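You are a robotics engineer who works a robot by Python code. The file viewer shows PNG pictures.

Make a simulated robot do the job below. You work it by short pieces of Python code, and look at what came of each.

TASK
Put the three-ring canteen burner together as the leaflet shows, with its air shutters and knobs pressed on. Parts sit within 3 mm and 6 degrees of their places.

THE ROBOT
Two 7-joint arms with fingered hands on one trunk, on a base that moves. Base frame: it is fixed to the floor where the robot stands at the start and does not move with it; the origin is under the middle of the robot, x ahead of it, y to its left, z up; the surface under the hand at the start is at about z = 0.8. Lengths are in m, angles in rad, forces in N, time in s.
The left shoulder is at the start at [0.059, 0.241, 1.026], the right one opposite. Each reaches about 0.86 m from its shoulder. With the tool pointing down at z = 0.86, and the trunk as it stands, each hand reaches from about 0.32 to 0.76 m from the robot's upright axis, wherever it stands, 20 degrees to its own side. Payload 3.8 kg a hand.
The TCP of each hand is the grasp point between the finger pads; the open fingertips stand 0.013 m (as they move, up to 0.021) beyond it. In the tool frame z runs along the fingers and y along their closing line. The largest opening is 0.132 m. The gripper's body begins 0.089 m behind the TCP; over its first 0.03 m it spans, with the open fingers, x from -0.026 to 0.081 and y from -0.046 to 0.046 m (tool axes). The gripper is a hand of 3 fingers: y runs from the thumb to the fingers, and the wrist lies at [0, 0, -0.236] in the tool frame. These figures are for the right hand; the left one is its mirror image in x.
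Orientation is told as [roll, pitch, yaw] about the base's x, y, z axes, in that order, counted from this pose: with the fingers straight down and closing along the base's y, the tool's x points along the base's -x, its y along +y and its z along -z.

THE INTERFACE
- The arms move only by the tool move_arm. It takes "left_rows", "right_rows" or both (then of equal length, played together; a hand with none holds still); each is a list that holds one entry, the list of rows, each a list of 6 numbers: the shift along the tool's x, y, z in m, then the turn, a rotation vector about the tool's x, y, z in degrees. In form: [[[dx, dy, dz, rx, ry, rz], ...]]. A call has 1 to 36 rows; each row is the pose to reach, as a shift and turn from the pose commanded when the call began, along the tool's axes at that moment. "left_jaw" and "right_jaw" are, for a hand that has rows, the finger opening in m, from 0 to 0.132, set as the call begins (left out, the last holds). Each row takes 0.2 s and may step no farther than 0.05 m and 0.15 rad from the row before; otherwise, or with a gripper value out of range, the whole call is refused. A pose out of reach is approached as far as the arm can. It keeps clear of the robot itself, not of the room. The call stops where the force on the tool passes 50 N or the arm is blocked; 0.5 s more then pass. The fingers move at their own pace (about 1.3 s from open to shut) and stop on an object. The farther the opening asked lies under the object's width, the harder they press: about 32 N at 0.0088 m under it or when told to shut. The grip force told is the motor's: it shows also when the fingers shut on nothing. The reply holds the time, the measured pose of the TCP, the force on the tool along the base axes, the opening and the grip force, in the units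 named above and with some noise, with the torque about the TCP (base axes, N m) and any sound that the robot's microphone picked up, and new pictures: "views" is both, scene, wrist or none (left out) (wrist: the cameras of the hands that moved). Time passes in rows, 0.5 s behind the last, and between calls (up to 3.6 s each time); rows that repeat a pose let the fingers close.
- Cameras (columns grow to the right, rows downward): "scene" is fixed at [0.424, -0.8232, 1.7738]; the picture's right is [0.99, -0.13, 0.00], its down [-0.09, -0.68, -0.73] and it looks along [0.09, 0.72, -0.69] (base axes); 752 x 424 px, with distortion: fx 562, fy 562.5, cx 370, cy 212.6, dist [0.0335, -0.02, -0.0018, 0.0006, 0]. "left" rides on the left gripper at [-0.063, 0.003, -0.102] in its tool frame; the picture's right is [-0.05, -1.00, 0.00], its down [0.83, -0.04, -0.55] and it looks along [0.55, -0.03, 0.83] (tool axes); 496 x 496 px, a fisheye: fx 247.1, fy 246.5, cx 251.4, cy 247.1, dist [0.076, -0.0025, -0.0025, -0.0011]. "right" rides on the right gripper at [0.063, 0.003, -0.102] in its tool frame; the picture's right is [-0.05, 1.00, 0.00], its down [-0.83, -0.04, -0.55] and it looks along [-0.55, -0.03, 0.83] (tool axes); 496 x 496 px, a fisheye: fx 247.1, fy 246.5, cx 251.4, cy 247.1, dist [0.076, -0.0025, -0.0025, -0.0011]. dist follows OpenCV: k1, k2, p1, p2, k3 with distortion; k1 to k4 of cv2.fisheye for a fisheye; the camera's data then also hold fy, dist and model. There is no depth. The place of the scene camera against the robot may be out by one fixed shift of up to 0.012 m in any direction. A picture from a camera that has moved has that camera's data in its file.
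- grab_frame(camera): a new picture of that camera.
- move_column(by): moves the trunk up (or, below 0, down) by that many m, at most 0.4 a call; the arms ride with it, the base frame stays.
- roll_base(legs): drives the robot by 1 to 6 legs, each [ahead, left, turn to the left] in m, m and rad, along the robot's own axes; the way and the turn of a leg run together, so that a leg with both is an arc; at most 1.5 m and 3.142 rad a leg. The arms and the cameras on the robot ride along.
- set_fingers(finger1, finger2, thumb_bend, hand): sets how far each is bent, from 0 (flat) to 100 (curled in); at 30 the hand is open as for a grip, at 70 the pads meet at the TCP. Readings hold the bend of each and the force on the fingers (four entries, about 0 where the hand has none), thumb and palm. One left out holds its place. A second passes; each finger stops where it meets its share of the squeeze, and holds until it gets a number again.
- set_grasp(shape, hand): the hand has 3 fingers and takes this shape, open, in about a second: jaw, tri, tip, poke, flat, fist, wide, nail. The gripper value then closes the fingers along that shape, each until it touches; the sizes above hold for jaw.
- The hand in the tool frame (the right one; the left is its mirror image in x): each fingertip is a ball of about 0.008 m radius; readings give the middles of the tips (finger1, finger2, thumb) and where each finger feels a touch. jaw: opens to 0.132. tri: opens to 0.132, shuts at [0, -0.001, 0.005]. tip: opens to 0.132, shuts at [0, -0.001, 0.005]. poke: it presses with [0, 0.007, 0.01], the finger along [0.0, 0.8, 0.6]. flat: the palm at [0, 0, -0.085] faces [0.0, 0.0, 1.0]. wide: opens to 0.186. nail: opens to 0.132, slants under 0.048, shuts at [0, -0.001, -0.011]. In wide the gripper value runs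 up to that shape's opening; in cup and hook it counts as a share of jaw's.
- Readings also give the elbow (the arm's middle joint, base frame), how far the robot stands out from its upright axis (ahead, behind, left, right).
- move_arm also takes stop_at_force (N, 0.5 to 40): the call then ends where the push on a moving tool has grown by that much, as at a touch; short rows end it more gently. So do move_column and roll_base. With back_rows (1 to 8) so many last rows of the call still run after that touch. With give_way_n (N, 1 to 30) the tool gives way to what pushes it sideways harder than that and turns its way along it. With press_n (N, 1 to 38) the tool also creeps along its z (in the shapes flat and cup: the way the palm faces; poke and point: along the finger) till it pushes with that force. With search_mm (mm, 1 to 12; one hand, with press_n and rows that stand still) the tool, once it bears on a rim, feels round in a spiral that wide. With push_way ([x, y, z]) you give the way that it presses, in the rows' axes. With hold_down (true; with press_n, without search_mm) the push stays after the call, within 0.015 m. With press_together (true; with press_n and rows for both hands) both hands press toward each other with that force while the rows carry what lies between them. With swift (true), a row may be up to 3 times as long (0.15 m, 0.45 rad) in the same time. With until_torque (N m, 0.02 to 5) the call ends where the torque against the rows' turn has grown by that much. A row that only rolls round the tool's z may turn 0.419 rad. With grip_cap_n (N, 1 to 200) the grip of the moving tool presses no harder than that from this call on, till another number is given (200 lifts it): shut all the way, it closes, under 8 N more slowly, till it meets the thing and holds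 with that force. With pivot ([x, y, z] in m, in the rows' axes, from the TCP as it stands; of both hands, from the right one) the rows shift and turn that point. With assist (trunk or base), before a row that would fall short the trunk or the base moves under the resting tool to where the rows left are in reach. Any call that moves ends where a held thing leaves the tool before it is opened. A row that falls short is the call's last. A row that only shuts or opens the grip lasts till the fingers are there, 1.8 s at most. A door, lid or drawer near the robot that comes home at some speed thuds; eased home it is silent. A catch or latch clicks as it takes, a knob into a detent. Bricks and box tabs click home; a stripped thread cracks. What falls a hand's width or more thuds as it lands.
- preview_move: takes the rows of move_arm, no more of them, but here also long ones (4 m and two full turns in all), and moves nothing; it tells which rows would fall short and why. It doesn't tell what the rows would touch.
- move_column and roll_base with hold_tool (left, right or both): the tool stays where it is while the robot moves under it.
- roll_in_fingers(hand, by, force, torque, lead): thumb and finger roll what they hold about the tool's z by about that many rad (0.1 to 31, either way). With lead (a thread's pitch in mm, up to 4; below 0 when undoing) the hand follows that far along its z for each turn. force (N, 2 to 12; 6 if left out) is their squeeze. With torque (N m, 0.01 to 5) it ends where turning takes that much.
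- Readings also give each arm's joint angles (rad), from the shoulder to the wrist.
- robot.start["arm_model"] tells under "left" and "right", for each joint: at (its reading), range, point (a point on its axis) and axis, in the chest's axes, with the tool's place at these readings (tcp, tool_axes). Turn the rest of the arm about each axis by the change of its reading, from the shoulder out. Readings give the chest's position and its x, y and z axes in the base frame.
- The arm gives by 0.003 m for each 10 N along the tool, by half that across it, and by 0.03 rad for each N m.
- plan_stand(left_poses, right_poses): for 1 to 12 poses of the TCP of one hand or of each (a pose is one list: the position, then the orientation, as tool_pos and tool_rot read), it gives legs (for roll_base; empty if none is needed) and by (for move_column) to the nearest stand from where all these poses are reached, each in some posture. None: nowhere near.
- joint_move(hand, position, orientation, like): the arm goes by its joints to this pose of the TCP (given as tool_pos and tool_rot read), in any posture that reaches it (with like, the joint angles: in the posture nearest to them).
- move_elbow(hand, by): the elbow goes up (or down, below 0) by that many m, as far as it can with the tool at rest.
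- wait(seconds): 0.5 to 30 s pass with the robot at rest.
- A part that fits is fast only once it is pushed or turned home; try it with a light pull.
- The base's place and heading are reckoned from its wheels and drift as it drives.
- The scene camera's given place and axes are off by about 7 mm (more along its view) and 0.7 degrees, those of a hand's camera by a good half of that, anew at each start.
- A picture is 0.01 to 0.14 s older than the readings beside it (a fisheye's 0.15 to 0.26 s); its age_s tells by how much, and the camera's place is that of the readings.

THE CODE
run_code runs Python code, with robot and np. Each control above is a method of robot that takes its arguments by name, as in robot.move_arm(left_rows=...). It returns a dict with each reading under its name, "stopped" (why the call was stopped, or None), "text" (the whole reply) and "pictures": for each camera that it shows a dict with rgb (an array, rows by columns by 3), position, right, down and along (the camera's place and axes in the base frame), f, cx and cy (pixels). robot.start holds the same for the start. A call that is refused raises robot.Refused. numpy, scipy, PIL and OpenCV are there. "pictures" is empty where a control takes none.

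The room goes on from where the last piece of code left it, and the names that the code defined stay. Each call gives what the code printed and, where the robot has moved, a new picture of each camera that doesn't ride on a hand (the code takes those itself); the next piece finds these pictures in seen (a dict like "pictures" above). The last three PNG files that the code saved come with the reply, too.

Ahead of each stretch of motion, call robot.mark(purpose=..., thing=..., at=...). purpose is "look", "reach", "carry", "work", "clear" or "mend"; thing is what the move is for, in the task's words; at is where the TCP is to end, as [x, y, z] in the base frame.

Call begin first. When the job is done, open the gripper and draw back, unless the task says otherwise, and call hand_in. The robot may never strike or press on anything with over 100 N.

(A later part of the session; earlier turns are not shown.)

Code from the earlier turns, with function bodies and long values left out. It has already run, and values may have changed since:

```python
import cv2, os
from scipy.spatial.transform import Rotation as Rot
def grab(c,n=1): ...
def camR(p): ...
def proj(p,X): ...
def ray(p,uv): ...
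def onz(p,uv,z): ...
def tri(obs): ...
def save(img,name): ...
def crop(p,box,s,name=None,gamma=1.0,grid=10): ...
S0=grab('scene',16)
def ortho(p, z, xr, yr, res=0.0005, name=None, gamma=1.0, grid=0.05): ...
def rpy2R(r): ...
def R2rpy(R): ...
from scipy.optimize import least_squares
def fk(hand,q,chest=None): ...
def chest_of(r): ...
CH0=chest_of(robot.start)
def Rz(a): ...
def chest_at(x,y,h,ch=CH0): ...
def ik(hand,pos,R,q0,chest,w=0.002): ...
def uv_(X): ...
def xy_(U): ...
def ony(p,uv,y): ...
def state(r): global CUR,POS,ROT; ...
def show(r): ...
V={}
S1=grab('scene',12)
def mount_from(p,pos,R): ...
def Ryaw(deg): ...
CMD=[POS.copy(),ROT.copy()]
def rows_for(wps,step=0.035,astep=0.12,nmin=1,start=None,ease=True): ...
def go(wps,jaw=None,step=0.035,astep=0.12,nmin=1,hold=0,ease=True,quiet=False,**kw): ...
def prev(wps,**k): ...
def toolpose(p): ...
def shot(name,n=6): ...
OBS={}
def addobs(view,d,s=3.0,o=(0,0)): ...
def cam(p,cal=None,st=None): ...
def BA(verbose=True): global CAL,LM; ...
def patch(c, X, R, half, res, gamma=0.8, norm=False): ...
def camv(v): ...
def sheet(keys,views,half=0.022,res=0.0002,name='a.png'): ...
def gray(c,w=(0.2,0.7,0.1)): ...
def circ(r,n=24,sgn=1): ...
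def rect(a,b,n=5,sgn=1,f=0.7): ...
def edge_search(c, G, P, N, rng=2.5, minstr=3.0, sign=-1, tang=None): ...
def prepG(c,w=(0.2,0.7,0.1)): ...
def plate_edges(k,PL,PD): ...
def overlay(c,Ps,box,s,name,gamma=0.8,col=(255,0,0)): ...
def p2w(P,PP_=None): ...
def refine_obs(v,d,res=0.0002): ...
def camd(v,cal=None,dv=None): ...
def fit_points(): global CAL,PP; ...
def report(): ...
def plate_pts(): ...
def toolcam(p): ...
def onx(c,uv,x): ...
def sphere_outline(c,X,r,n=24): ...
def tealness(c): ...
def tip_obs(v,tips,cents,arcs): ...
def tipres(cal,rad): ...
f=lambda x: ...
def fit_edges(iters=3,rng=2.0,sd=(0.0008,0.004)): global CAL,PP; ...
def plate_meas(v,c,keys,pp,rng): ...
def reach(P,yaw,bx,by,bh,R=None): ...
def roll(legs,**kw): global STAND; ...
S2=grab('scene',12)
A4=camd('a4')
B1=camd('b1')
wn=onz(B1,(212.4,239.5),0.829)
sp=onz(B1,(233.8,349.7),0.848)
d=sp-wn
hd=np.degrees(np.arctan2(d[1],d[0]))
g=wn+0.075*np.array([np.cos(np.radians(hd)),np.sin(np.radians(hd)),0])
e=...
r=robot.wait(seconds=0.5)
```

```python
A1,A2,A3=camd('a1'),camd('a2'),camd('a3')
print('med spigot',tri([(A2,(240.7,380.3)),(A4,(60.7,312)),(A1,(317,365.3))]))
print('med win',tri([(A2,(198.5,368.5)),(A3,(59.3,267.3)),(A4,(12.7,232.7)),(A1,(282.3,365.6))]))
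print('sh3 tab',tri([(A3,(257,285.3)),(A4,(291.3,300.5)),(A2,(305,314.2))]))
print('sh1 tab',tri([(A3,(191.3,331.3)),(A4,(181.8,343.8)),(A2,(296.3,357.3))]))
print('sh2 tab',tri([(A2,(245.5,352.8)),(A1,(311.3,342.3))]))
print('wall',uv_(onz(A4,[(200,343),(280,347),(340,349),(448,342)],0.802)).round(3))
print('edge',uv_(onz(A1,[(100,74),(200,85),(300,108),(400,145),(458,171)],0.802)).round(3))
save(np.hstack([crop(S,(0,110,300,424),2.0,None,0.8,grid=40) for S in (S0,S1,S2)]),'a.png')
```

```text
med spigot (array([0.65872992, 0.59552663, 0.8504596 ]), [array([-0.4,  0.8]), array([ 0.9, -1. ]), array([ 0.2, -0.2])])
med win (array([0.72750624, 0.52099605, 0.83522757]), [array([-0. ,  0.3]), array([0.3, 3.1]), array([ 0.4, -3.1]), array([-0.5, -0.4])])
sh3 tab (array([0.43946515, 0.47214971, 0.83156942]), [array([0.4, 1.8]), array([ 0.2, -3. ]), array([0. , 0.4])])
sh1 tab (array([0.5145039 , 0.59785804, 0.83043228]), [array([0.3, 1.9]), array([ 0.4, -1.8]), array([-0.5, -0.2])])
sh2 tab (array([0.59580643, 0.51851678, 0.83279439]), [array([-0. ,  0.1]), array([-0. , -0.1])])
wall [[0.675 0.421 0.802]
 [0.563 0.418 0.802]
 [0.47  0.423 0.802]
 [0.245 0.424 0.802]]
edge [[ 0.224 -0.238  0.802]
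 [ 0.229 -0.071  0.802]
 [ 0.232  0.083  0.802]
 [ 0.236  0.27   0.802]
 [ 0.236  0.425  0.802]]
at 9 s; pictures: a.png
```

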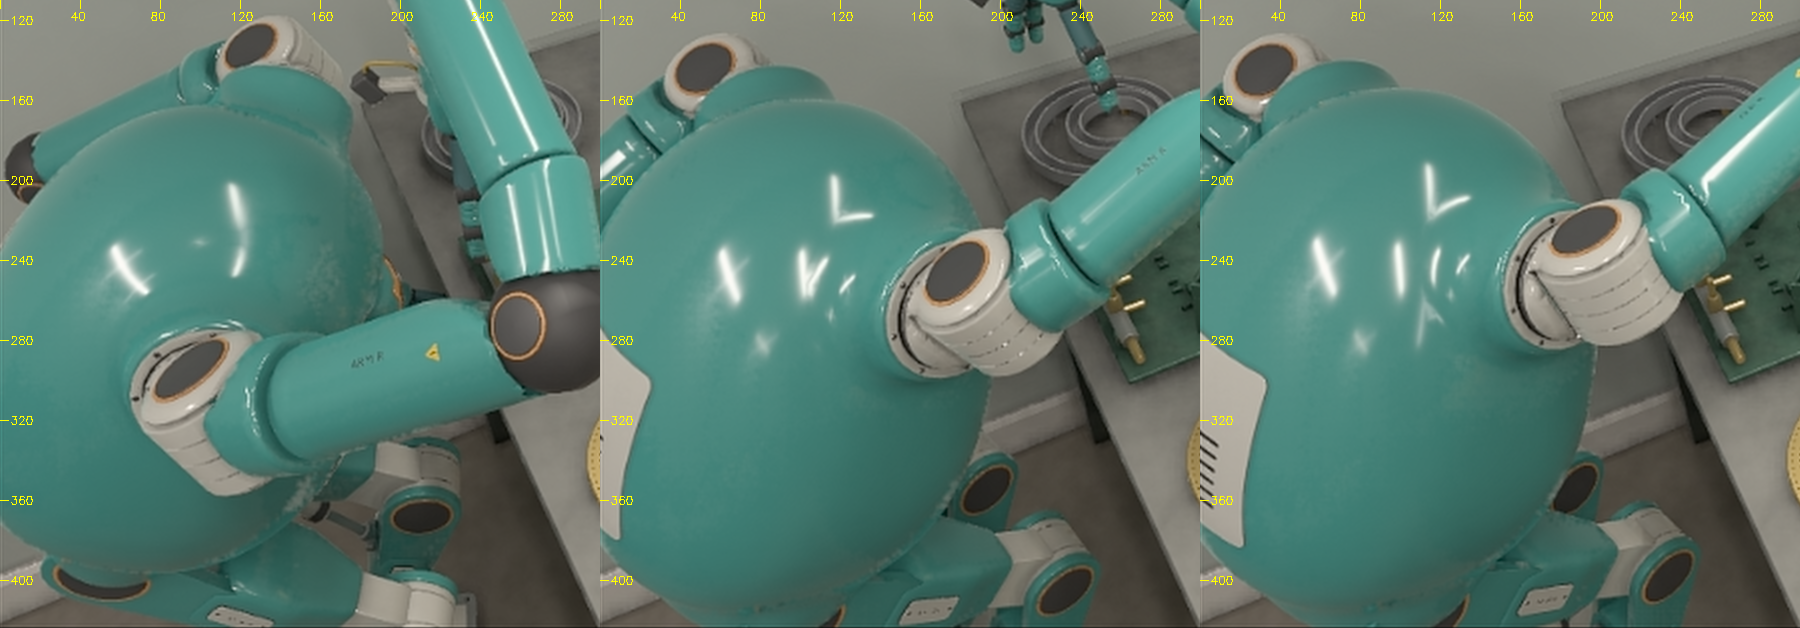

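```python
SIL={0:[(0,215),(40,178),(80,164),(105,162),(188,225),(191,255),(150,368),(100,395),(50,394),(10,378)],
35.6:[(0,205),(40,172),(80,161),(120,163),(160,185),(190,222),(194,305),(185,345),(160,383),(120,411),(80,421),(40,417),(0,397)]}
def ell_res(x):
    res=[]
    for h,pts in SIL.items():
        cp,cR=chest_at(0,0,np.radians(h)); cR=cR@Rot.from_euler('y',x[5]).as_matrix(); c=cp+cR@[x[0],0,x[1]]; s=np.array(x[2:5])
        o=(S0['position']-c)@cR/s; r=ray(S0,pts)@cR/s; r/=np.linalg.norm(r,axis=1,keepdims=True)
        res+=list(np.linalg.norm(np.cross(r,o),axis=1)-1)
    c=camd('start'); cp,cR=CH0; cR=cR@Rot.from_euler('y',x[5]).as_matrix(); ce=cp+cR@[x[0],0,x[1]]
    o=(c['position']-ce)@cR/s; r=ray(c,[(170,6),(200,19),(230,30),(262,37),(380,34),(420,25)])@cR/s; r/=np.linalg.norm(r,axis=1,keepdims=True)
    return np.r_[res,np.linalg.norm(np.cross(r,o),axis=1)-1,x[5]*0.05]
s=least_squares(ell_res,[0,-0.12,0.19,0.19,0.27,0]); print(s.x.round(3),np.sqrt(np.mean(s.fun**2)))
x=s.x; u=np.random.randn(200000,3); u/=np.linalg.norm(u,axis=1,keepdims=True)
cR=CH0[1]@Rot.from_euler('y',x[5]).as_matrix(); BODY=(u*x[2:5]+[x[0],0,x[1]])@cR.T+CH0[0]
for z0,z1 in [(0.72,0.805),(0.805,0.89)]:
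    B=BODY[(BODY[:,2]>z0)&(BODY[:,2]<z1)]
    print(z0,z1,[(h,round(uv_(B@Rz(np.radians(h)).T)[:,0].max(),3)) for h in (0,20,40,60,75,90,105)],[(h,round(uv_(B@Rz(np.radians(h)).T)[:,1].max(),3)) for h in (0,60,90)])
for st in [(0,0,60),(0,0,70),(0,0,80),(0,0,90),(0.02,0.03,70),(0.02,0.04,80),(0.02,0.05,85)]:
    ch=chest_at(st[0],st[1],np.radians(st[2])); sh=ch[0]+ch[1]@[0.0064,-0.2414,0.0049]
    print(st,uv_([st[0],st[1],0]).round(3),[round(np.hypot(*(np.array(P)-sh[:2])),3) for P in [(0.492,0.509),(0.659,0.5955),(0.5145,0.598),(0.596,0.5185),(0.439,0.472),(0.441,0.42)]])
```

```text
[-0.019 -0.194  0.201  0.214  0.284 -0.057] 0.022846858833831814
0.72 0.805 [(0, np.float64(0.143)), (20, np.float64(0.138)), (40, np.float64(0.142)), (60, np.float64(0.155)), (75, np.float64(0.168)), (90, np.float64(0.184)), (105, np.float64(0.202))] [(0, np.float64(0.233)), (60, np.float64(0.164)), (90, np.float64(0.143))]
0.805 0.89 [(0, np.float64(0.165)), (20, np.float64(0.161)), (40, np.float64(0.164)), (60, np.float64(0.173)), (75, np.float64(0.183)), (90, np.float64(0.195)), (105, np.float64(0.209))] [(0, np.float64(0.234)), (60, np.float64(0.18)), (90, np.float64(0.165))]
(0, 0, 60) [0. 0. 0.] [np.float64(0.632), np.float64(0.787), np.float64(0.722), np.float64(0.688), np.float64(0.578), np.float64(0.53)]
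(0, 0, 70) [0. 0. 0.] [np.float64(0.59), np.float64(0.747), np.float64(0.68), np.float64(0.648), np.float64(0.535), np.float64(0.487)]
(0, 0, 80) [0. 0. 0.] [np.float64(0.55), np.float64(0.71), np.float64(0.64), np.float64(0.611), np.float64(0.494), np.float64(0.448)]
(0, 0, 90) [0. 0. 0.] [np.float64(0.515), np.float64(0.68), np.float64(0.604), np.float64(0.58), np.float64(0.458), np.float64(0.413)]
(0.02, 0.03, 70) [0.029 0.021 0.   ] [np.float64(0.554), np.float64(0.711), np.float64(0.645), np.float64(0.612), np.float64(0.5), np.float64(0.452)]
(0.02, 0.04, 80) [0.033 0.03  0.   ] [np.float64(0.505), np.float64(0.666), np.float64(0.595), np.float64(0.567), np.float64(0.45), np.float64(0.403)]
(0.02, 0.05, 85) [0.036 0.04  0.   ] [np.float64(0.478), np.float64(0.642), np.float64(0.568), np.float64(0.543), np.float64(0.422), np.float64(0.376)]
at 9 s; pictures: none, as the robot has not moved
```

```python
robot.mark(purpose='reach',thing='long mixing tube',at=[0.492,0.509,0.821])
r=roll([[0,0,0.34]],hold_tool='right')
def ok(wps,**k):
    r=robot.preview_move(right_rows=[rows_for(wps,**k)]); t=r['text'].split('\n')[0]
    if 'every row' not in t: print('PREVIEW:',r['text']); return False
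    return True
p=shot('c0',2); CMD[:]=[p['tp'],p['tR']]
w=[([0.4935,0.507,0.868],Ryaw(122))]
if ok(w+[([0.4935,0.507,0.82],Ryaw(122))]):
    go([([0.497,0.497,0.89],Ryaw(122))]+w,hold=1); p=shot('c1'); crop(p,(0,0,496,496),3,'a.png',0.8,grid=20)
```

```text
t 12.7 stop None pos [0.5227 0.4013 0.8964] rpy [-4.0e-01 -1.0e-01  1.2e+02] F [-0.2, 0.1, 0.5] M [-0.04, -0.01, 0.01] w 0.0505 g 0.1 q [1.951, 1.21, -1.206, 1.408, 1.669, -1.676, -1.92] elb [0.5478, 0.1038, 1.0969]
[-0.0002, -0.0001, 1.091] [0.0204, 0.0397, 1.051] [0.664, 0.301, 0.317, 0.501]
c0 tool [0.5226 0.4008 0.8964] [-4.9e-01 -4.0e-02  1.2e+02] sd [0. 0. 0.]
t 13.9 stop None pos [0.4944 0.5095 0.8691] rpy [ 1.000e-01 -1.000e-01  1.222e+02] F [1.0, -0.2, -0.3] M [-0.01, 0.02, -0.03] w 0.0505 g 0.0 q [2.018, 0.796, -1.234, 0.84, 1.569, -1.665, -2.121] elb [0.4702, 0.2152, 1.0806]
  > right joints allow a turn about the tool's z of: [5.061, -0.873]
  err mm [0.9 2.5 1.1] deg [0.04 0.16 0.15]
c1 tool [0.4931 0.5092 0.8694] [2.1000e-01 1.1000e-01 1.2212e+02] sd [0. 0. 0.]
at 14 s; pictures: scene, a.png
```

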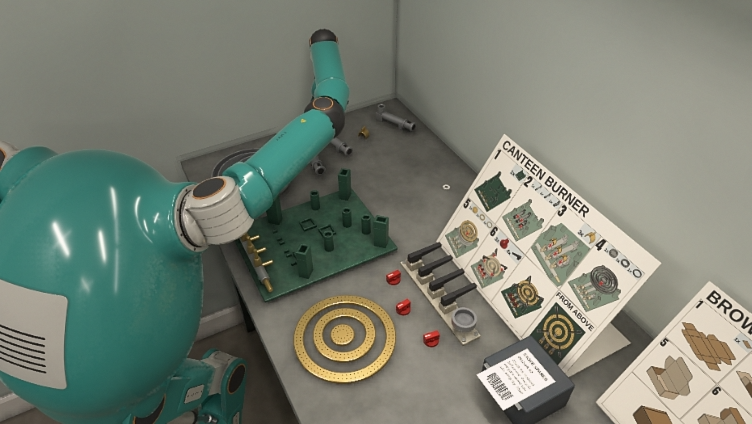

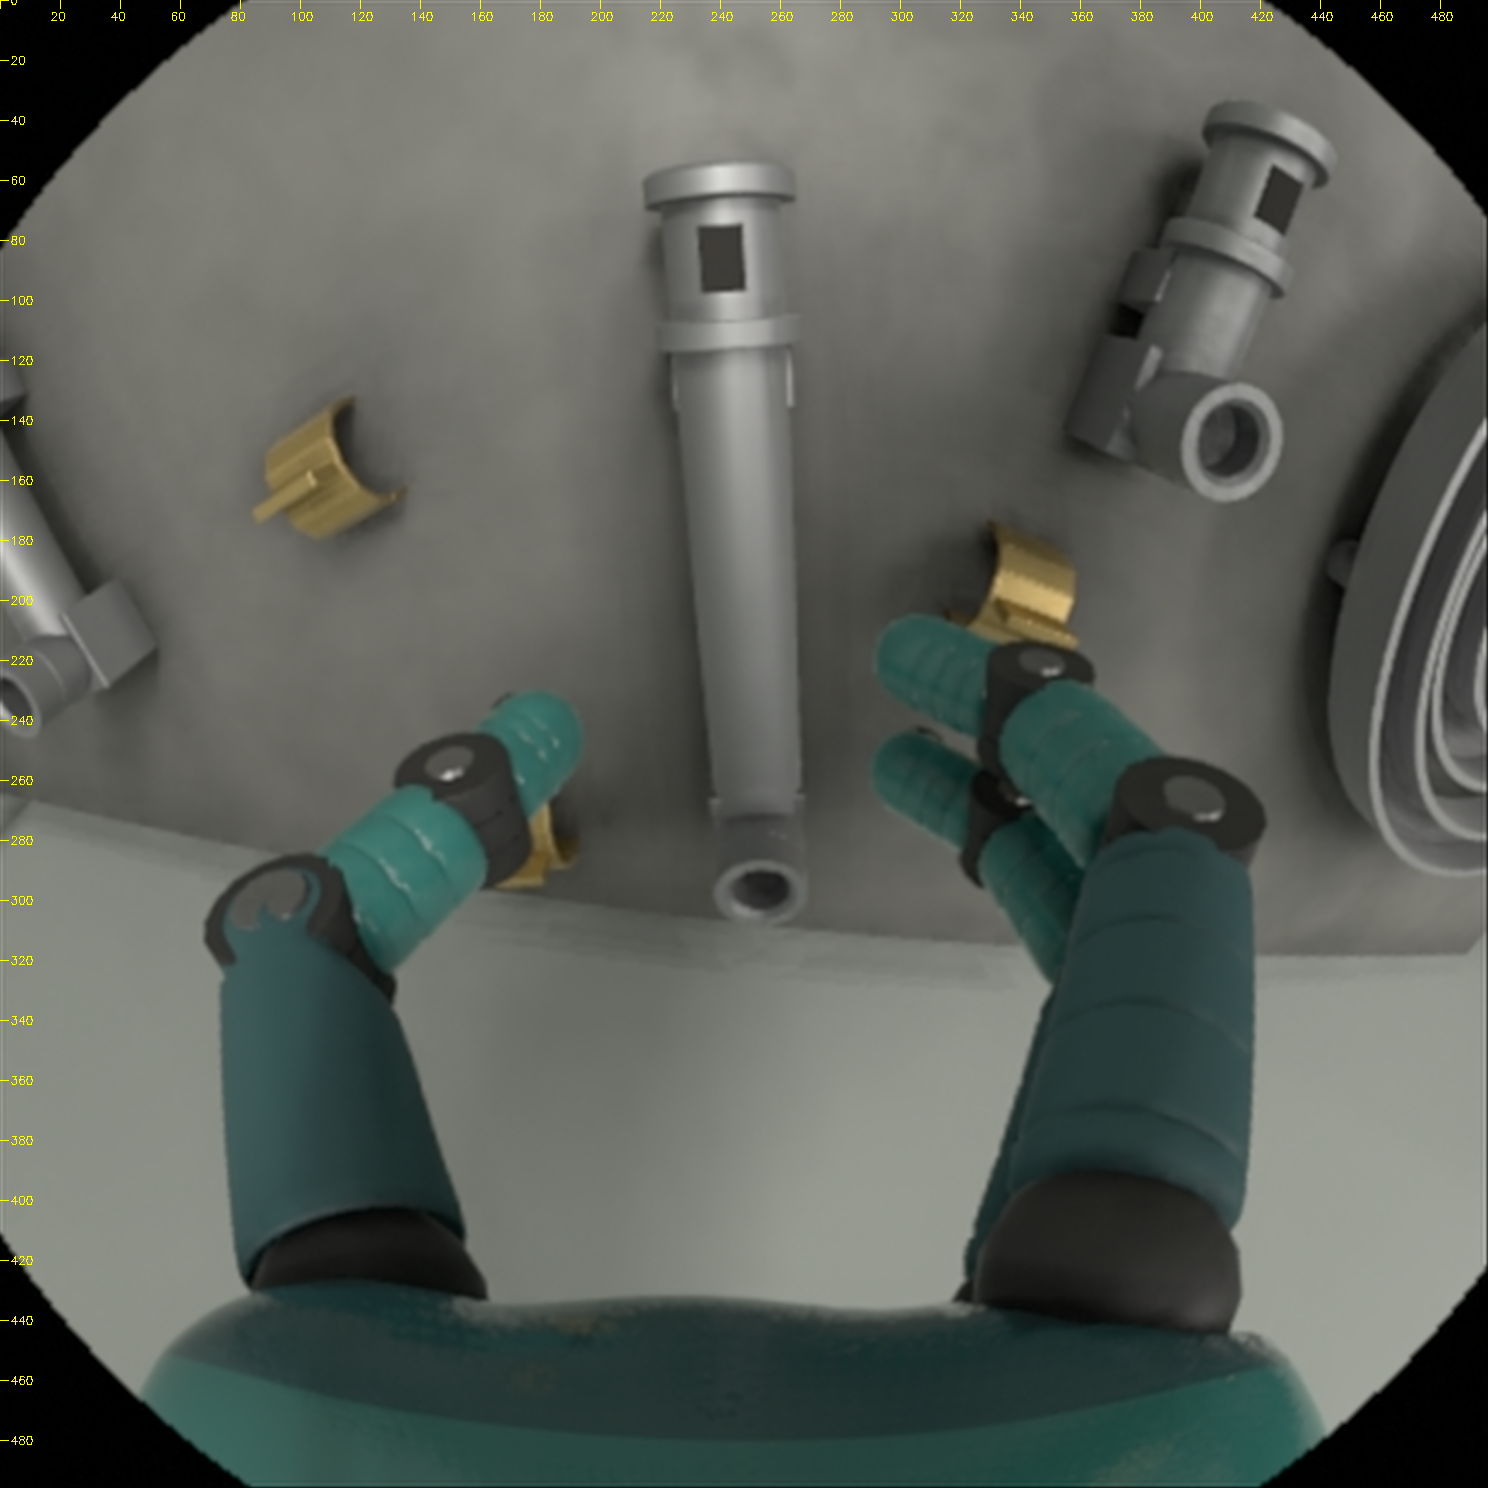

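```python
def blob(p,uv,rad=14,th=None):
    g=gray(p); x,y=int(round(uv[0])),int(round(uv[1])); s=8
    w=cv2.resize(g[y-rad:y+rad+1,x-rad:x+rad+1],None,fx=s,fy=s,interpolation=cv2.INTER_CUBIC); c=(rad*s+s//2)
    dark=np.median(w[c-s:c+s,c-s:c+s]); th=dark+18 if th is None else th
    n,lab=cv2.connectedComponents((w<th).astype(np.uint8)); m=lab==lab[c,c]; yy,xx=np.nonzero(m)
    pts=np.stack([(xx+0.5)/s-0.5+x-rad,(yy+0.5)/s-0.5+y-rad],1)
    return pts
def blob3(c,uv,z,rad=14,th=None):
    pts=blob(c,uv,rad,th); P=onz(c,pts,z); r=ray(c,pts); w=1/np.abs(r[:,2])**3
    C=(P*w[:,None]).sum(0)/w.sum(); return proj(c,C),len(pts)/64
def fresh(p): CMD[:]=[p['tp'].copy(),p['tR'].copy()]
C0,C1=camd('c0'),camd('c1'); fresh(V['c1'])
w0=blob3(C0,(213,239),0.829); w1=blob3(C1,(240.5,86),0.829,16); print(w0,w1)
print(tri([(C0,w0[0]),(C1,w1[0])]))
save(np.hstack([crop(V['c0'],(190,195,270,365),8,None,0.7),crop(V['c1'],(210,140,290,310),8,None,0.7)]),'a.png')
save(np.hstack([crop(V['c1'],(200,45,280,185),8,None,0.7),crop(V['c1'],(345,30,455,170),8,None,0.7)]),'b.png')
```

```text
(array([211.92912037, 236.19752985]), 118.484375) (array([240.2342031 ,  86.11324661]), 294.828125)
(array([0.53251293, 0.44341976, 0.82984632]), [array([0.9, 0.2]), array([-1.4, -0.4])])
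at 14 s; pictures: a.png, b.png
```

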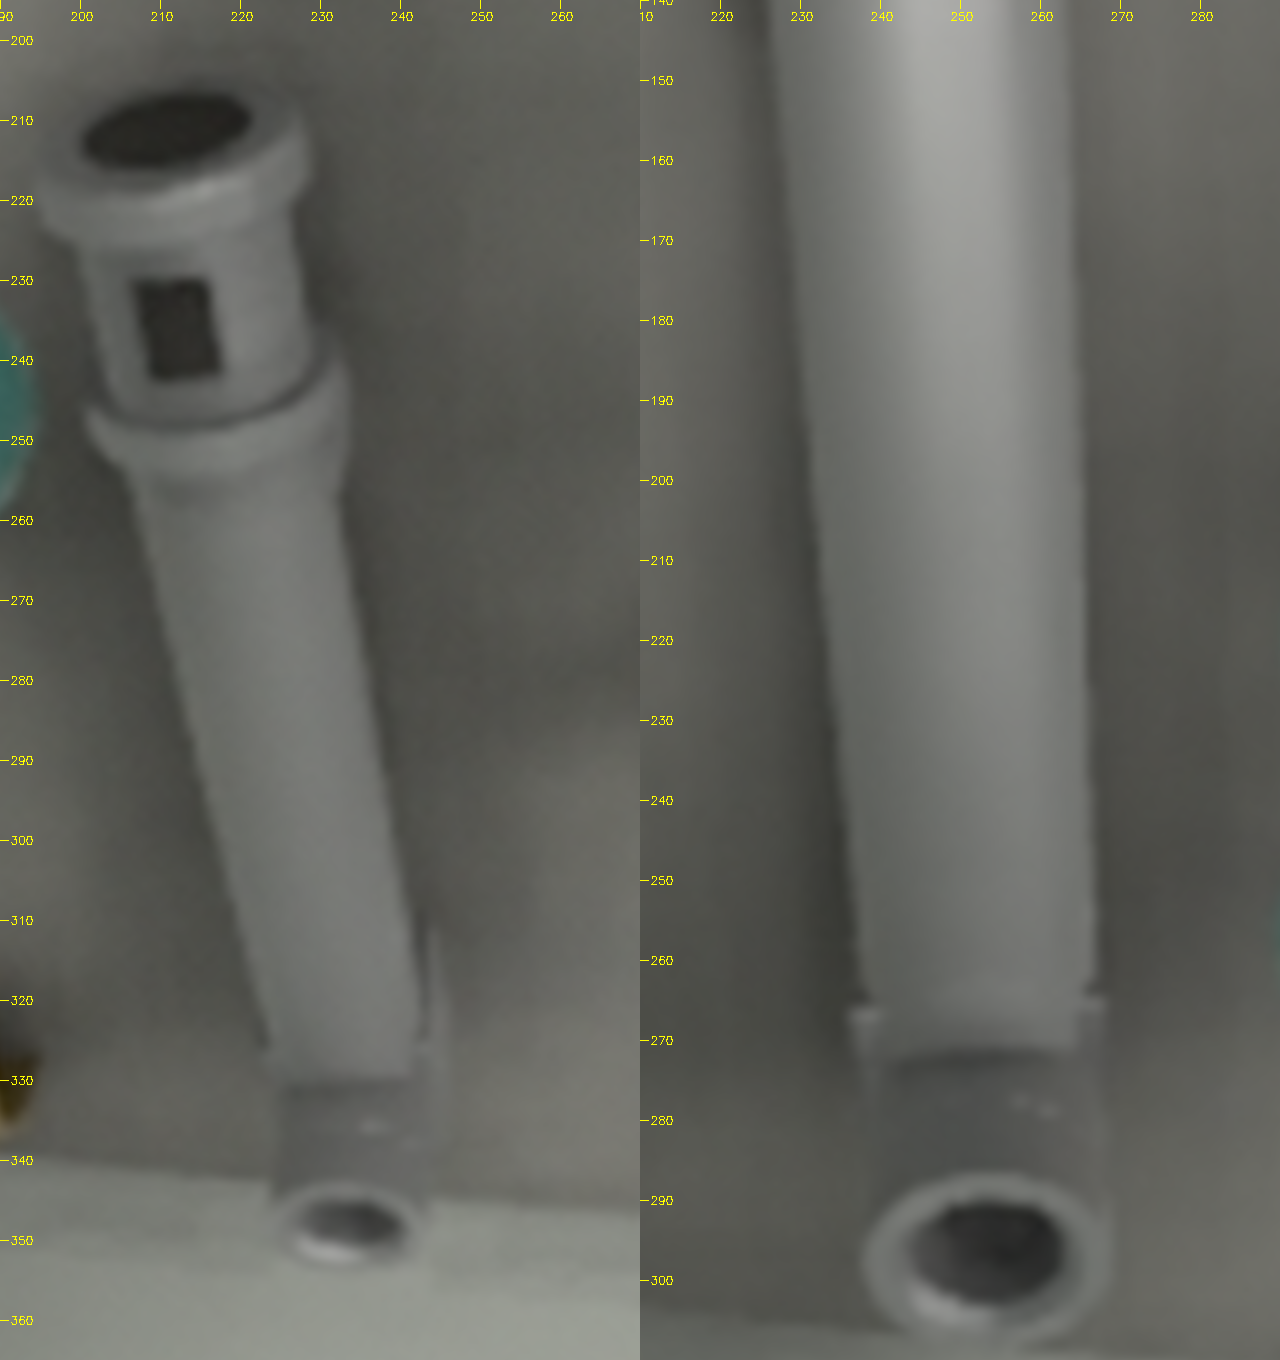

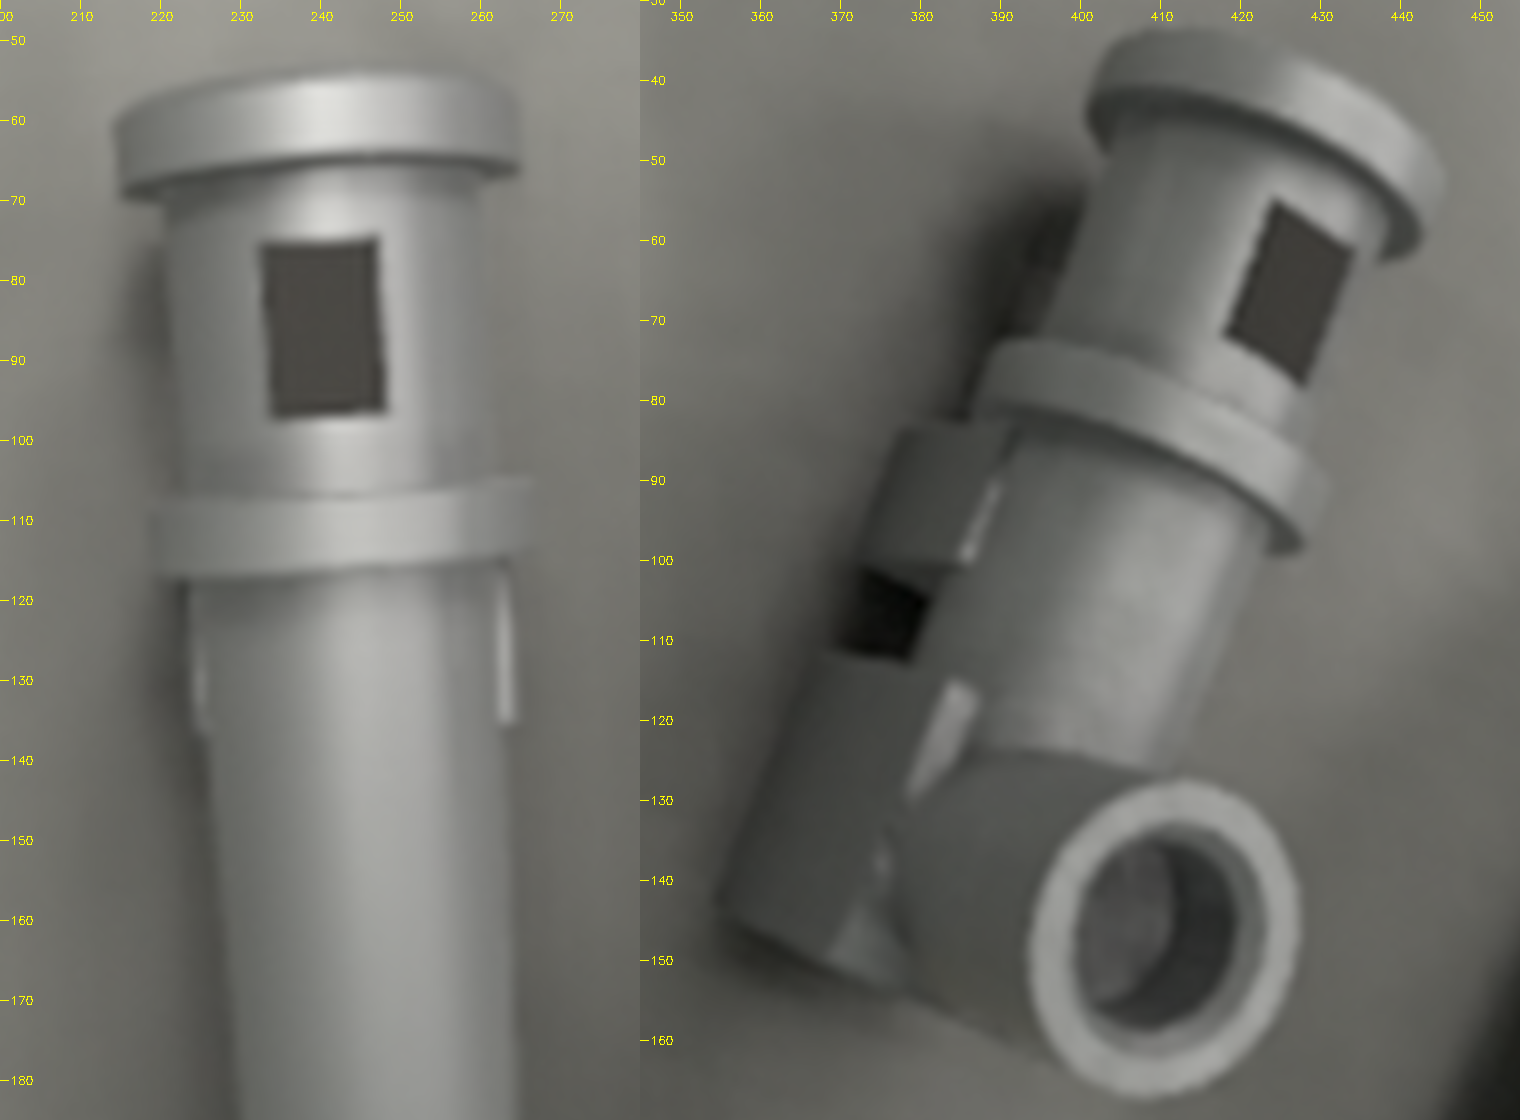

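```python
TD=dict(f=0.0115,fh=0.021,ha=0.0175,r=0.010,rc=0.013,zt=0.047,ro=0.0105,ri=0.0075)
def seg(a,b,n=8): return np.linspace(a,b,n)
def tube_wire(L):
    # L: distance from the neck's axis to the window's middle
    f=TD['f']; P=[]
    for z in (0,TD['fh']):
        c=[(f,f,z),(f,-f,z),(-f,-f,z),(-f,f,z)]
        P+=[seg(c[i],c[(i+1)%4]) for i in range(4)]
    P+=[circ(TD['ro'],30)[0]+[0,0,TD['zt']],circ(TD['ri'],24)[0]+[0,0,TD['zt']]]
    t=np.radians(np.linspace(-110,110,17))
    for x in (-0.0155,-0.0105,0.0105,0.0155): P.append(np.stack([0*t-L+x,TD['rc']*np.sin(t),TD['ha']+TD['rc']*np.cos(t)],1))
    z=TD['ha']+TD['r']; c=[(-L-0.006,0.004,z),(-L+0.006,0.004,z),(-L+0.006,-0.004,z),(-L-0.006,-0.004,z)]
    P+=[seg(c[i],c[(i+1)%4],5) for i in range(4)]
    P+=[seg((-L,s*TD['r'],TD['ha']),(-f,s*TD['r'],TD['ha']),20) for s in (1,-1)]
    return np.vstack(P)
spl,e=tri([(C0,(233.2,348)),(C1,(253.5,297.3))]); print(spl,e)
C0w=blob3(C0,(346,210),0.829) if 0 else None
print('short spigot',tri([(C1,(410.6,147.2)),(A3,OBS['spS']['a3'])]),'win',tri([(C1,(426.2,66.5)),(A3,(270.2,215.5))]))
ZT=0.8025
def tube_pose(c,wuv,suv,z0):
    wn=onz(c,wuv,z0+TD['ha']+TD['r']); sp=onz(c,suv,z0+TD['zt']); d=sp-wn
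    return np.array([sp[0],sp[1],z0,np.arctan2(d[1],d[0])]),np.hypot(*d[:2])
TL,LL=tube_pose(C1,w1[0],(253.5,297.3),ZT); TS,LS=tube_pose(C1,(426.2,66.5),(410.6,147.2),ZT); print(TL,np.degrees(TL[3]),LL,TS,np.degrees(TS[3]),LS)
overlay(C1,[p2w(tube_wire(LL),TL),p2w(tube_wire(LS),TS)],(200,20,460,315),5,'a.png',0.7);
```

```text
[0.46064131 0.55902567 0.84495841] [array([0.9, 0.5]), array([-1.3, -0.7])]
short spigot (array([0.43979204, 0.4191669 , 0.84732994]), [array([-2. , -3.2]), array([1.3, 1.3])]) win (array([0.45097487, 0.37014616, 0.83022724]), [array([-2.2, -2.8]), array([1.5, 1.1])])
[0.46170149 0.55531505 0.8025     2.12954861] 122.01414775274188 0.13216279934081204 [0.43892615 0.42019932 0.8025     1.76350414] 101.04134442020877 0.05085451400584651
at 14 s; pictures: a.png
```

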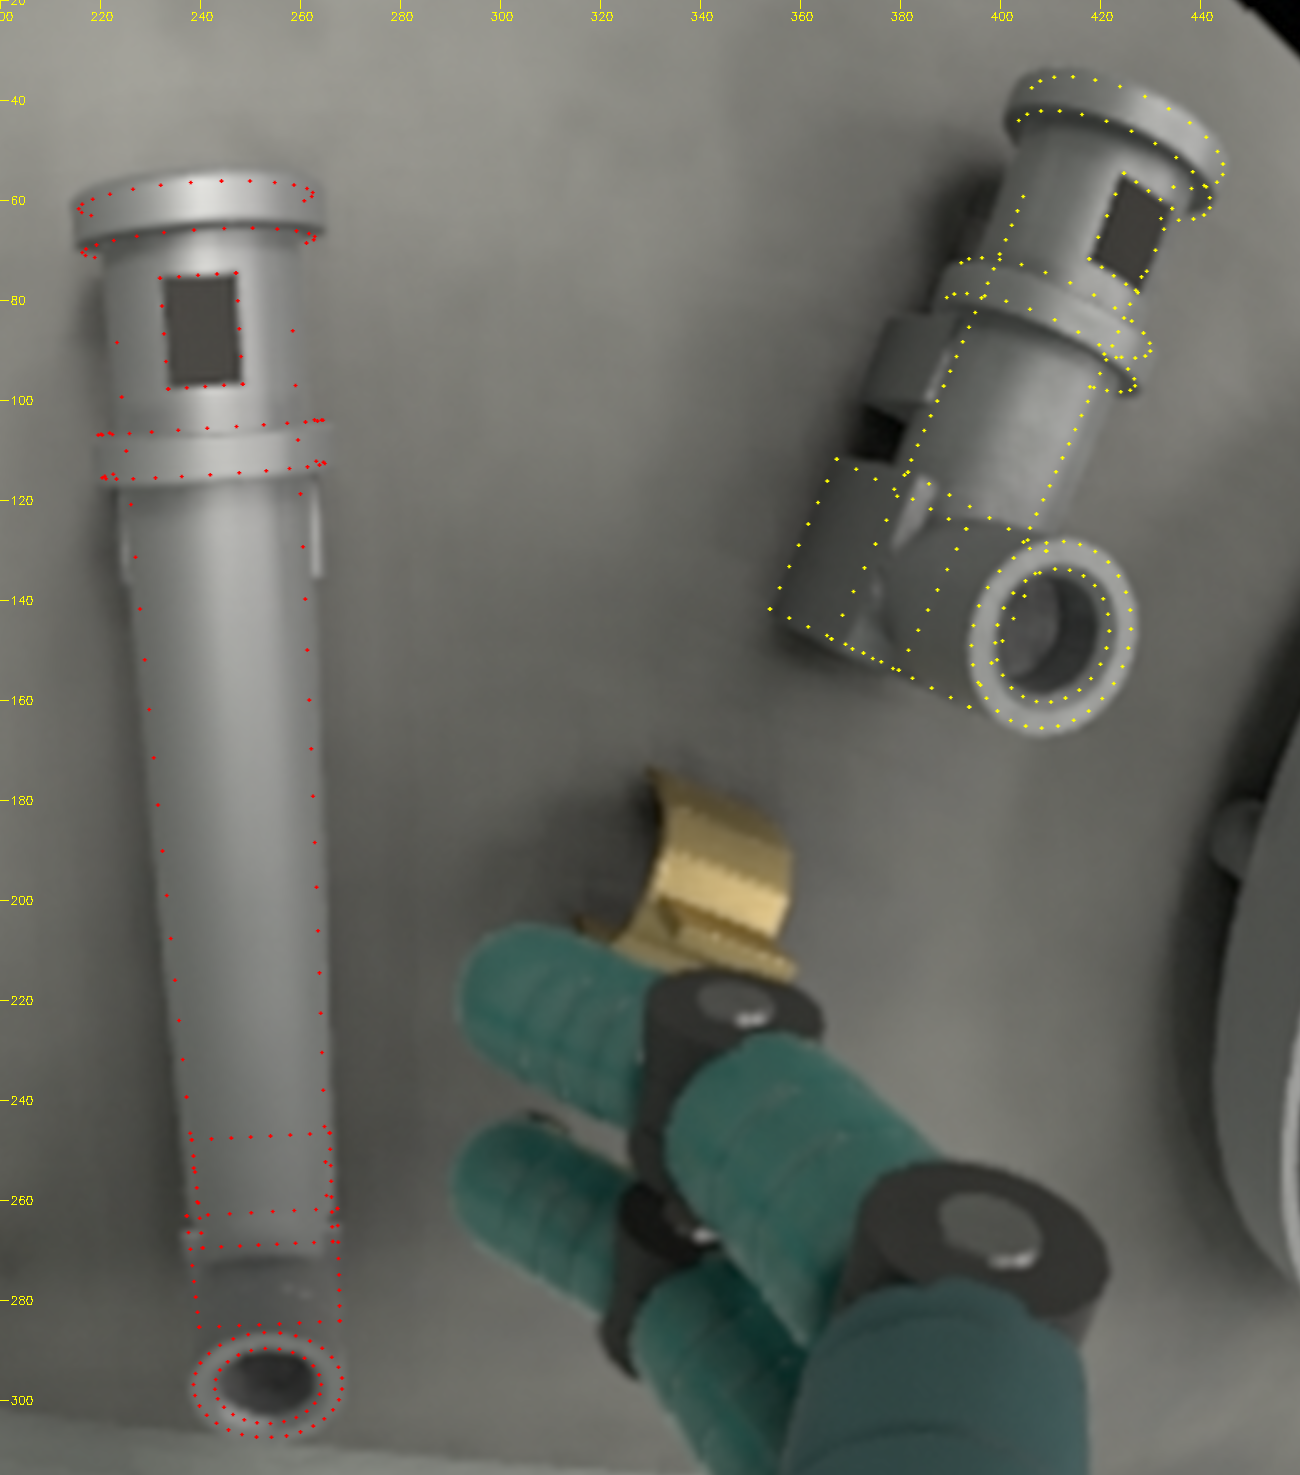

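```python
TD.update(f=0.012,fh=0.024,ha=0.0165,r=0.011,rc=0.014,ro=0.011,zt=0.0465)
def hdir(deg): return np.array([np.cos(np.radians(deg)),np.sin(np.radians(deg)),0])
g=TL[:3]-0.056*hdir(122.0); g[2]=0.8228; print(g)
def grip(jaw=0.0,n=1,**kw):
    r=robot.move_arm(right_rows=[[[0.0]*6]*n],right_jaw=float(jaw),**kw); show(r); print('  tips',r['right_fingertips'],r['right_finger forces']); return r
go([(g,Ryaw(122.0))],jaw=0.04,step=0.018)
grip(0.0)
p=shot('c2'); crop(p,(100,0,400,420),3.5,'a.png',0.7,grid=20)
```

```text
[0.49137696 0.50782436 0.8228    ]
t 15.0 stop None pos [0.492  0.5053 0.8217] rpy [ -0.3  -0.4 122. ] F [0.5, -0.4, 0.2] M [0.0, 0.01, 0.05] w 0.0378 g 0.1 q [1.969, 0.822, -1.293, 0.92, 1.593, -1.564, -2.079] elb [0.4798, 0.2031, 1.0585]
  > right joints allow a turn about the tool's z of: [5.061, -0.873]
  err mm [ 0.6 -2.5 -1.1] deg [ 0.52 -0.08 -0.02]
t 16.3 stop None pos [0.4925 0.5059 0.8208] rpy [ -0.2  -0.3 121.9] F [0.6, -0.2, -0.1] M [-0.04, -0.01, 0.0] w 0.0167 g 31.8 q [1.969, 0.82, -1.293, 0.918, 1.592, -1.564, -2.079] elb [0.4798, 0.2031, 1.0585]
  > right joints allow a turn about the tool's z of: [5.061, -0.873]
  tips [[0.0125, 0.0153, 0.0047], [-0.0122, 0.0149, 0.0049], [0.0002, -0.0168, 0.003]] [9.6, 9.5, 0.0, 0.0, 18.8, 0.0]
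c2 tool [0.4918 0.5055 0.8209] [ -0.23  -0.23 121.97] sd [0. 0. 0.]
at 16 s; pictures: scene, a.png
```

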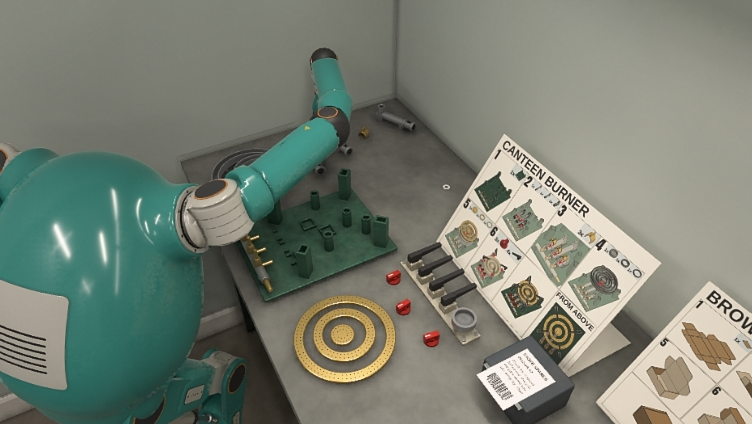

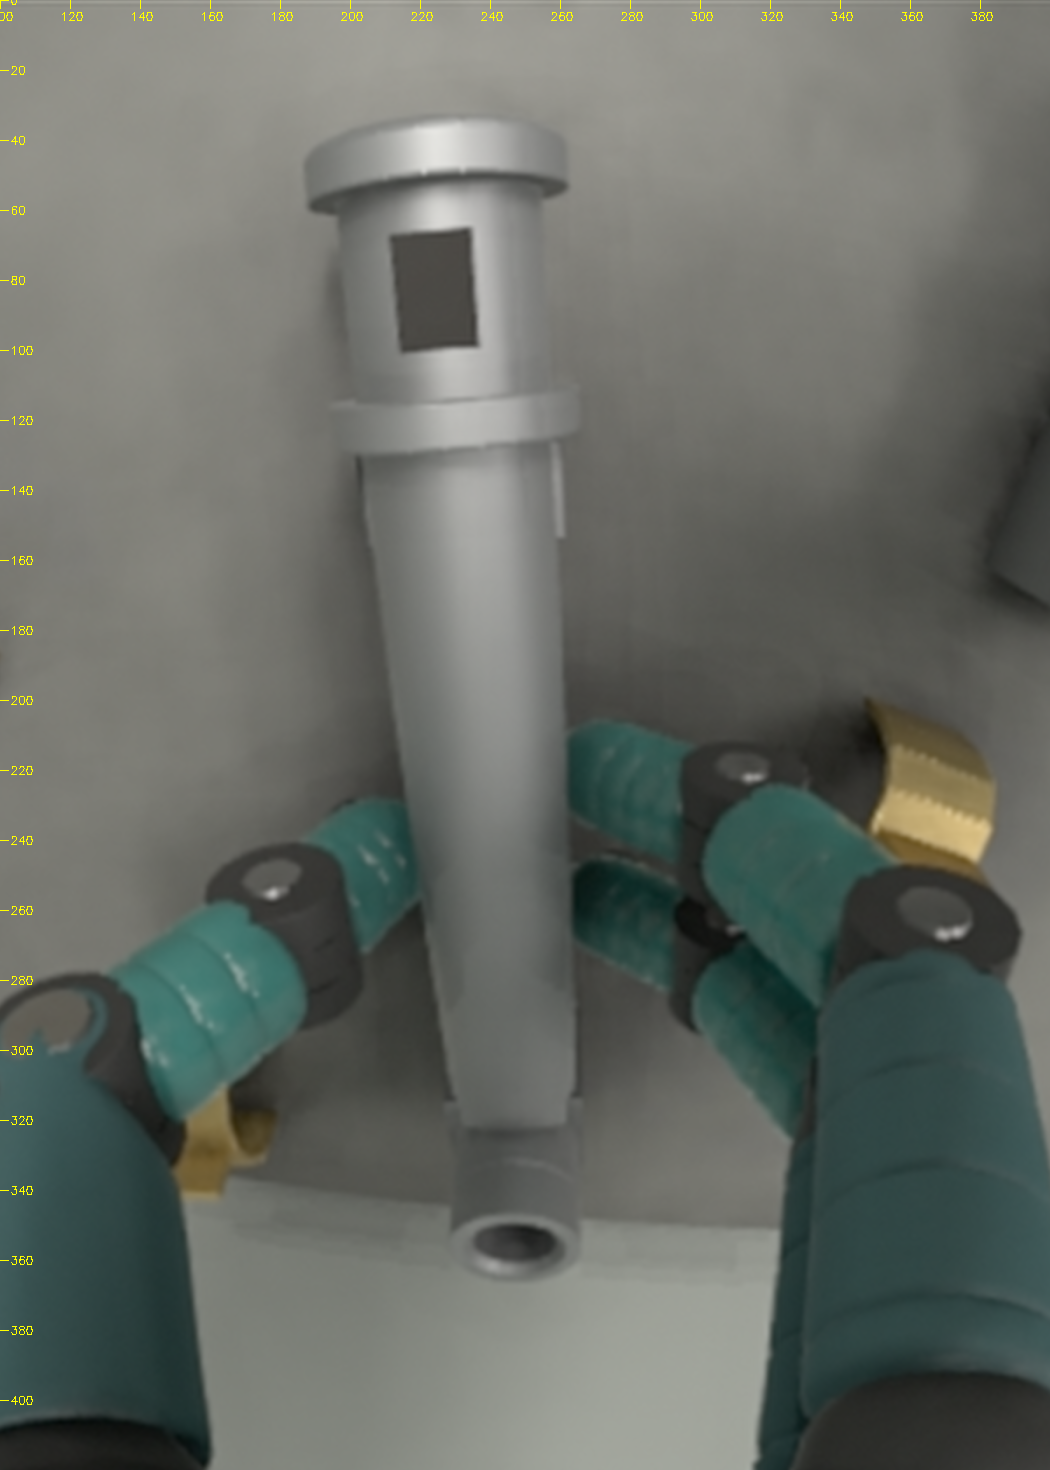

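```python
C2=camd('c2'); CMD[:]=[np.array([0.4918,0.5056,0.8214]),CMD[1]]
for z in (0.826,0.828,0.830,0.832,0.834):
    out=[]
    for c,uv,rad in ((C0,(212,236),14),(C1,(240.3,86),16),(C2,(224.3,83),24)):
        pts=blob(c,uv,rad); hull=cv2.convexHull(onz(c,pts,z)[:,:2].astype(np.float32)*1000); out.append(round(float(np.sqrt(cv2.contourArea(hull))),2))
    print(z,out)
w2=blob3(C2,(224.3,83),0.83,24); print(w2)
for z0 in (0.8005,0.8025,0.8045):
    T2,L2=tube_pose(C2,w2[0],(247.2,356.2),z0); T1,L1=tube_pose(C1,w1[0],(253.5,297.3),z0); print(z0,T2.round(4),np.degrees(T2[3]).round(2),L2,T1.round(4),L1)
T2,L2=tube_pose(C2,w2[0],(247.2,356.2),ZT)
overlay(C2,[p2w(tube_wire(L2),T2)],(170,20,300,380),4,'a.png',0.7);
robot.mark(purpose='carry',thing='long mixing tube',at=list(p2w([-0.056,0,0.02])))
w=[([0.4918,0.5056,0.865],Ryaw(122)),([0.50,0.44,0.94],Ryaw(105)),([0.50,0.36,0.96],Ryaw(85))]
ok(w)
```

```text
0.826 [9.85, 9.56, 10.08]
0.828 [9.74, 9.43, 9.87]
0.83 [9.62, 9.3, 9.67]
0.832 [9.51, 9.17, 9.47]
0.834 [9.4, 9.04, 9.26]
(array([223.87283904,  82.78998339]), 727.203125)
0.8005 [0.4624 0.5565 0.8005 2.127 ] 121.87 0.1344099659794897 [0.4605 0.5575 0.8005 2.1293] 0.13476749459208373
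0.8025 [0.464  0.5536 0.8025 2.1274] 121.89 0.13099827927188212 [0.4615 0.5557 0.8025 2.1294] 0.13266192379098163
0.8045 [0.4655 0.5507 0.8045 2.1278] 121.91 0.1275866109868581 [0.4624 0.554  0.8045 2.1295] 0.13055635368190616
at 16 s; pictures: scene, a.png
```

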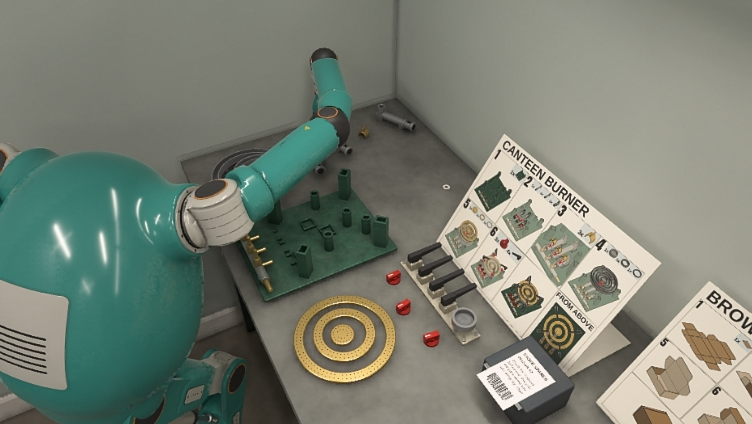

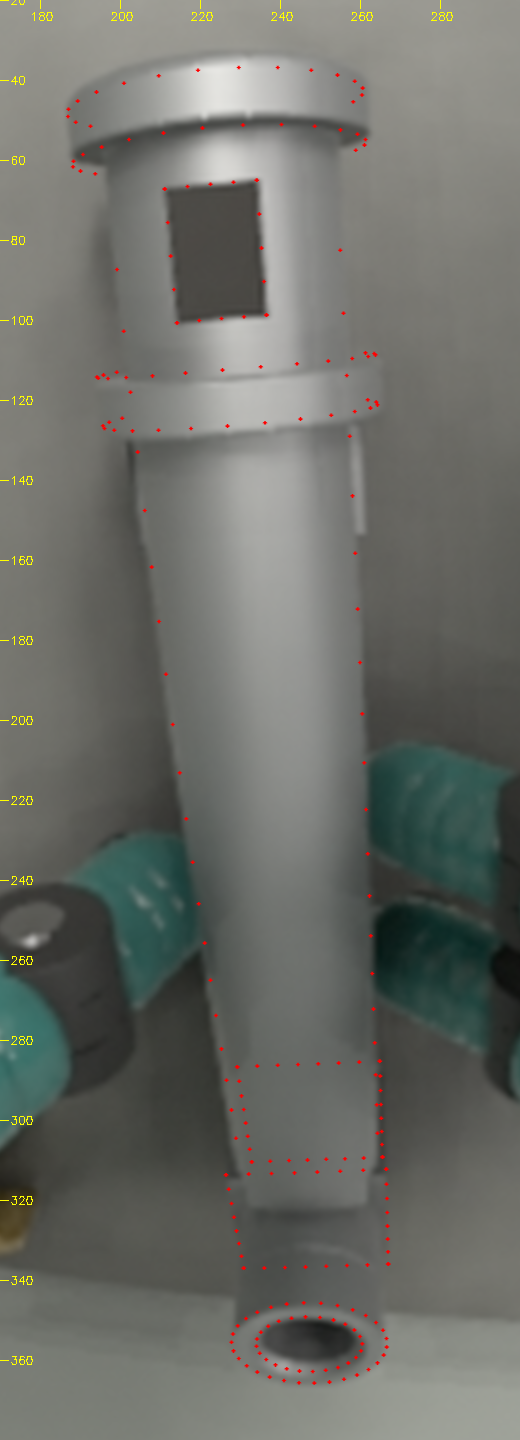

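```python
robot.mark(purpose='carry',thing='long mixing tube',at=list(p2w([-0.056,0,0.02])))
w=[([0.4918,0.5056,0.868],Ryaw(122)),([0.43,0.42,0.93],Ryaw(95)),([0.306,0.279,0.94],Ryaw(47.5))]
if ok(w):
    go(w)
    r=roll([[0,0,-0.48]])
    p=shot('d0'); crop(p,(0,0,496,496),3,'a.png',0.8,grid=20)
```

```text
t 19.6 stop None pos [0.305  0.2805 0.9387] rpy [ 0.1 -0.4 47.2] F [0.3, 0.0, -1.8] M [0.04, 0.01, 0.03] w 0.0174 g 31.8 q [2.173, 1.26, -1.178, 2.215, 1.943, -1.648, 0.175] elb [0.5381, 0.0917, 1.1418]
  > right joints allow a turn about the tool's z of: [2.967, -3.142]
  err mm [-1.   1.5 -1.3] deg [ 0.33 -0.23 -0.29]
t 21.4 stop None pos [0.4011 0.1098 0.9387] rpy [ 0.3 -0.5 20.2] F [0.3, 0.1, -1.2] M [0.01, -0.02, 0.01] w 0.0174 g 32.2 q [2.171, 1.26, -1.176, 2.213, 1.943, -1.648, 0.171] elb [0.5227, -0.1595, 1.1397]
[-0.0015, -0.001, 0.615] [0.0387, 0.0276, 1.044] [0.432, 0.302, 0.317, 0.497]
d0 tool [0.3975 0.1095 0.9372] [ 0.13 -0.19 20.17] sd [0. 0. 0.]
at 21 s; pictures: scene, a.png
```

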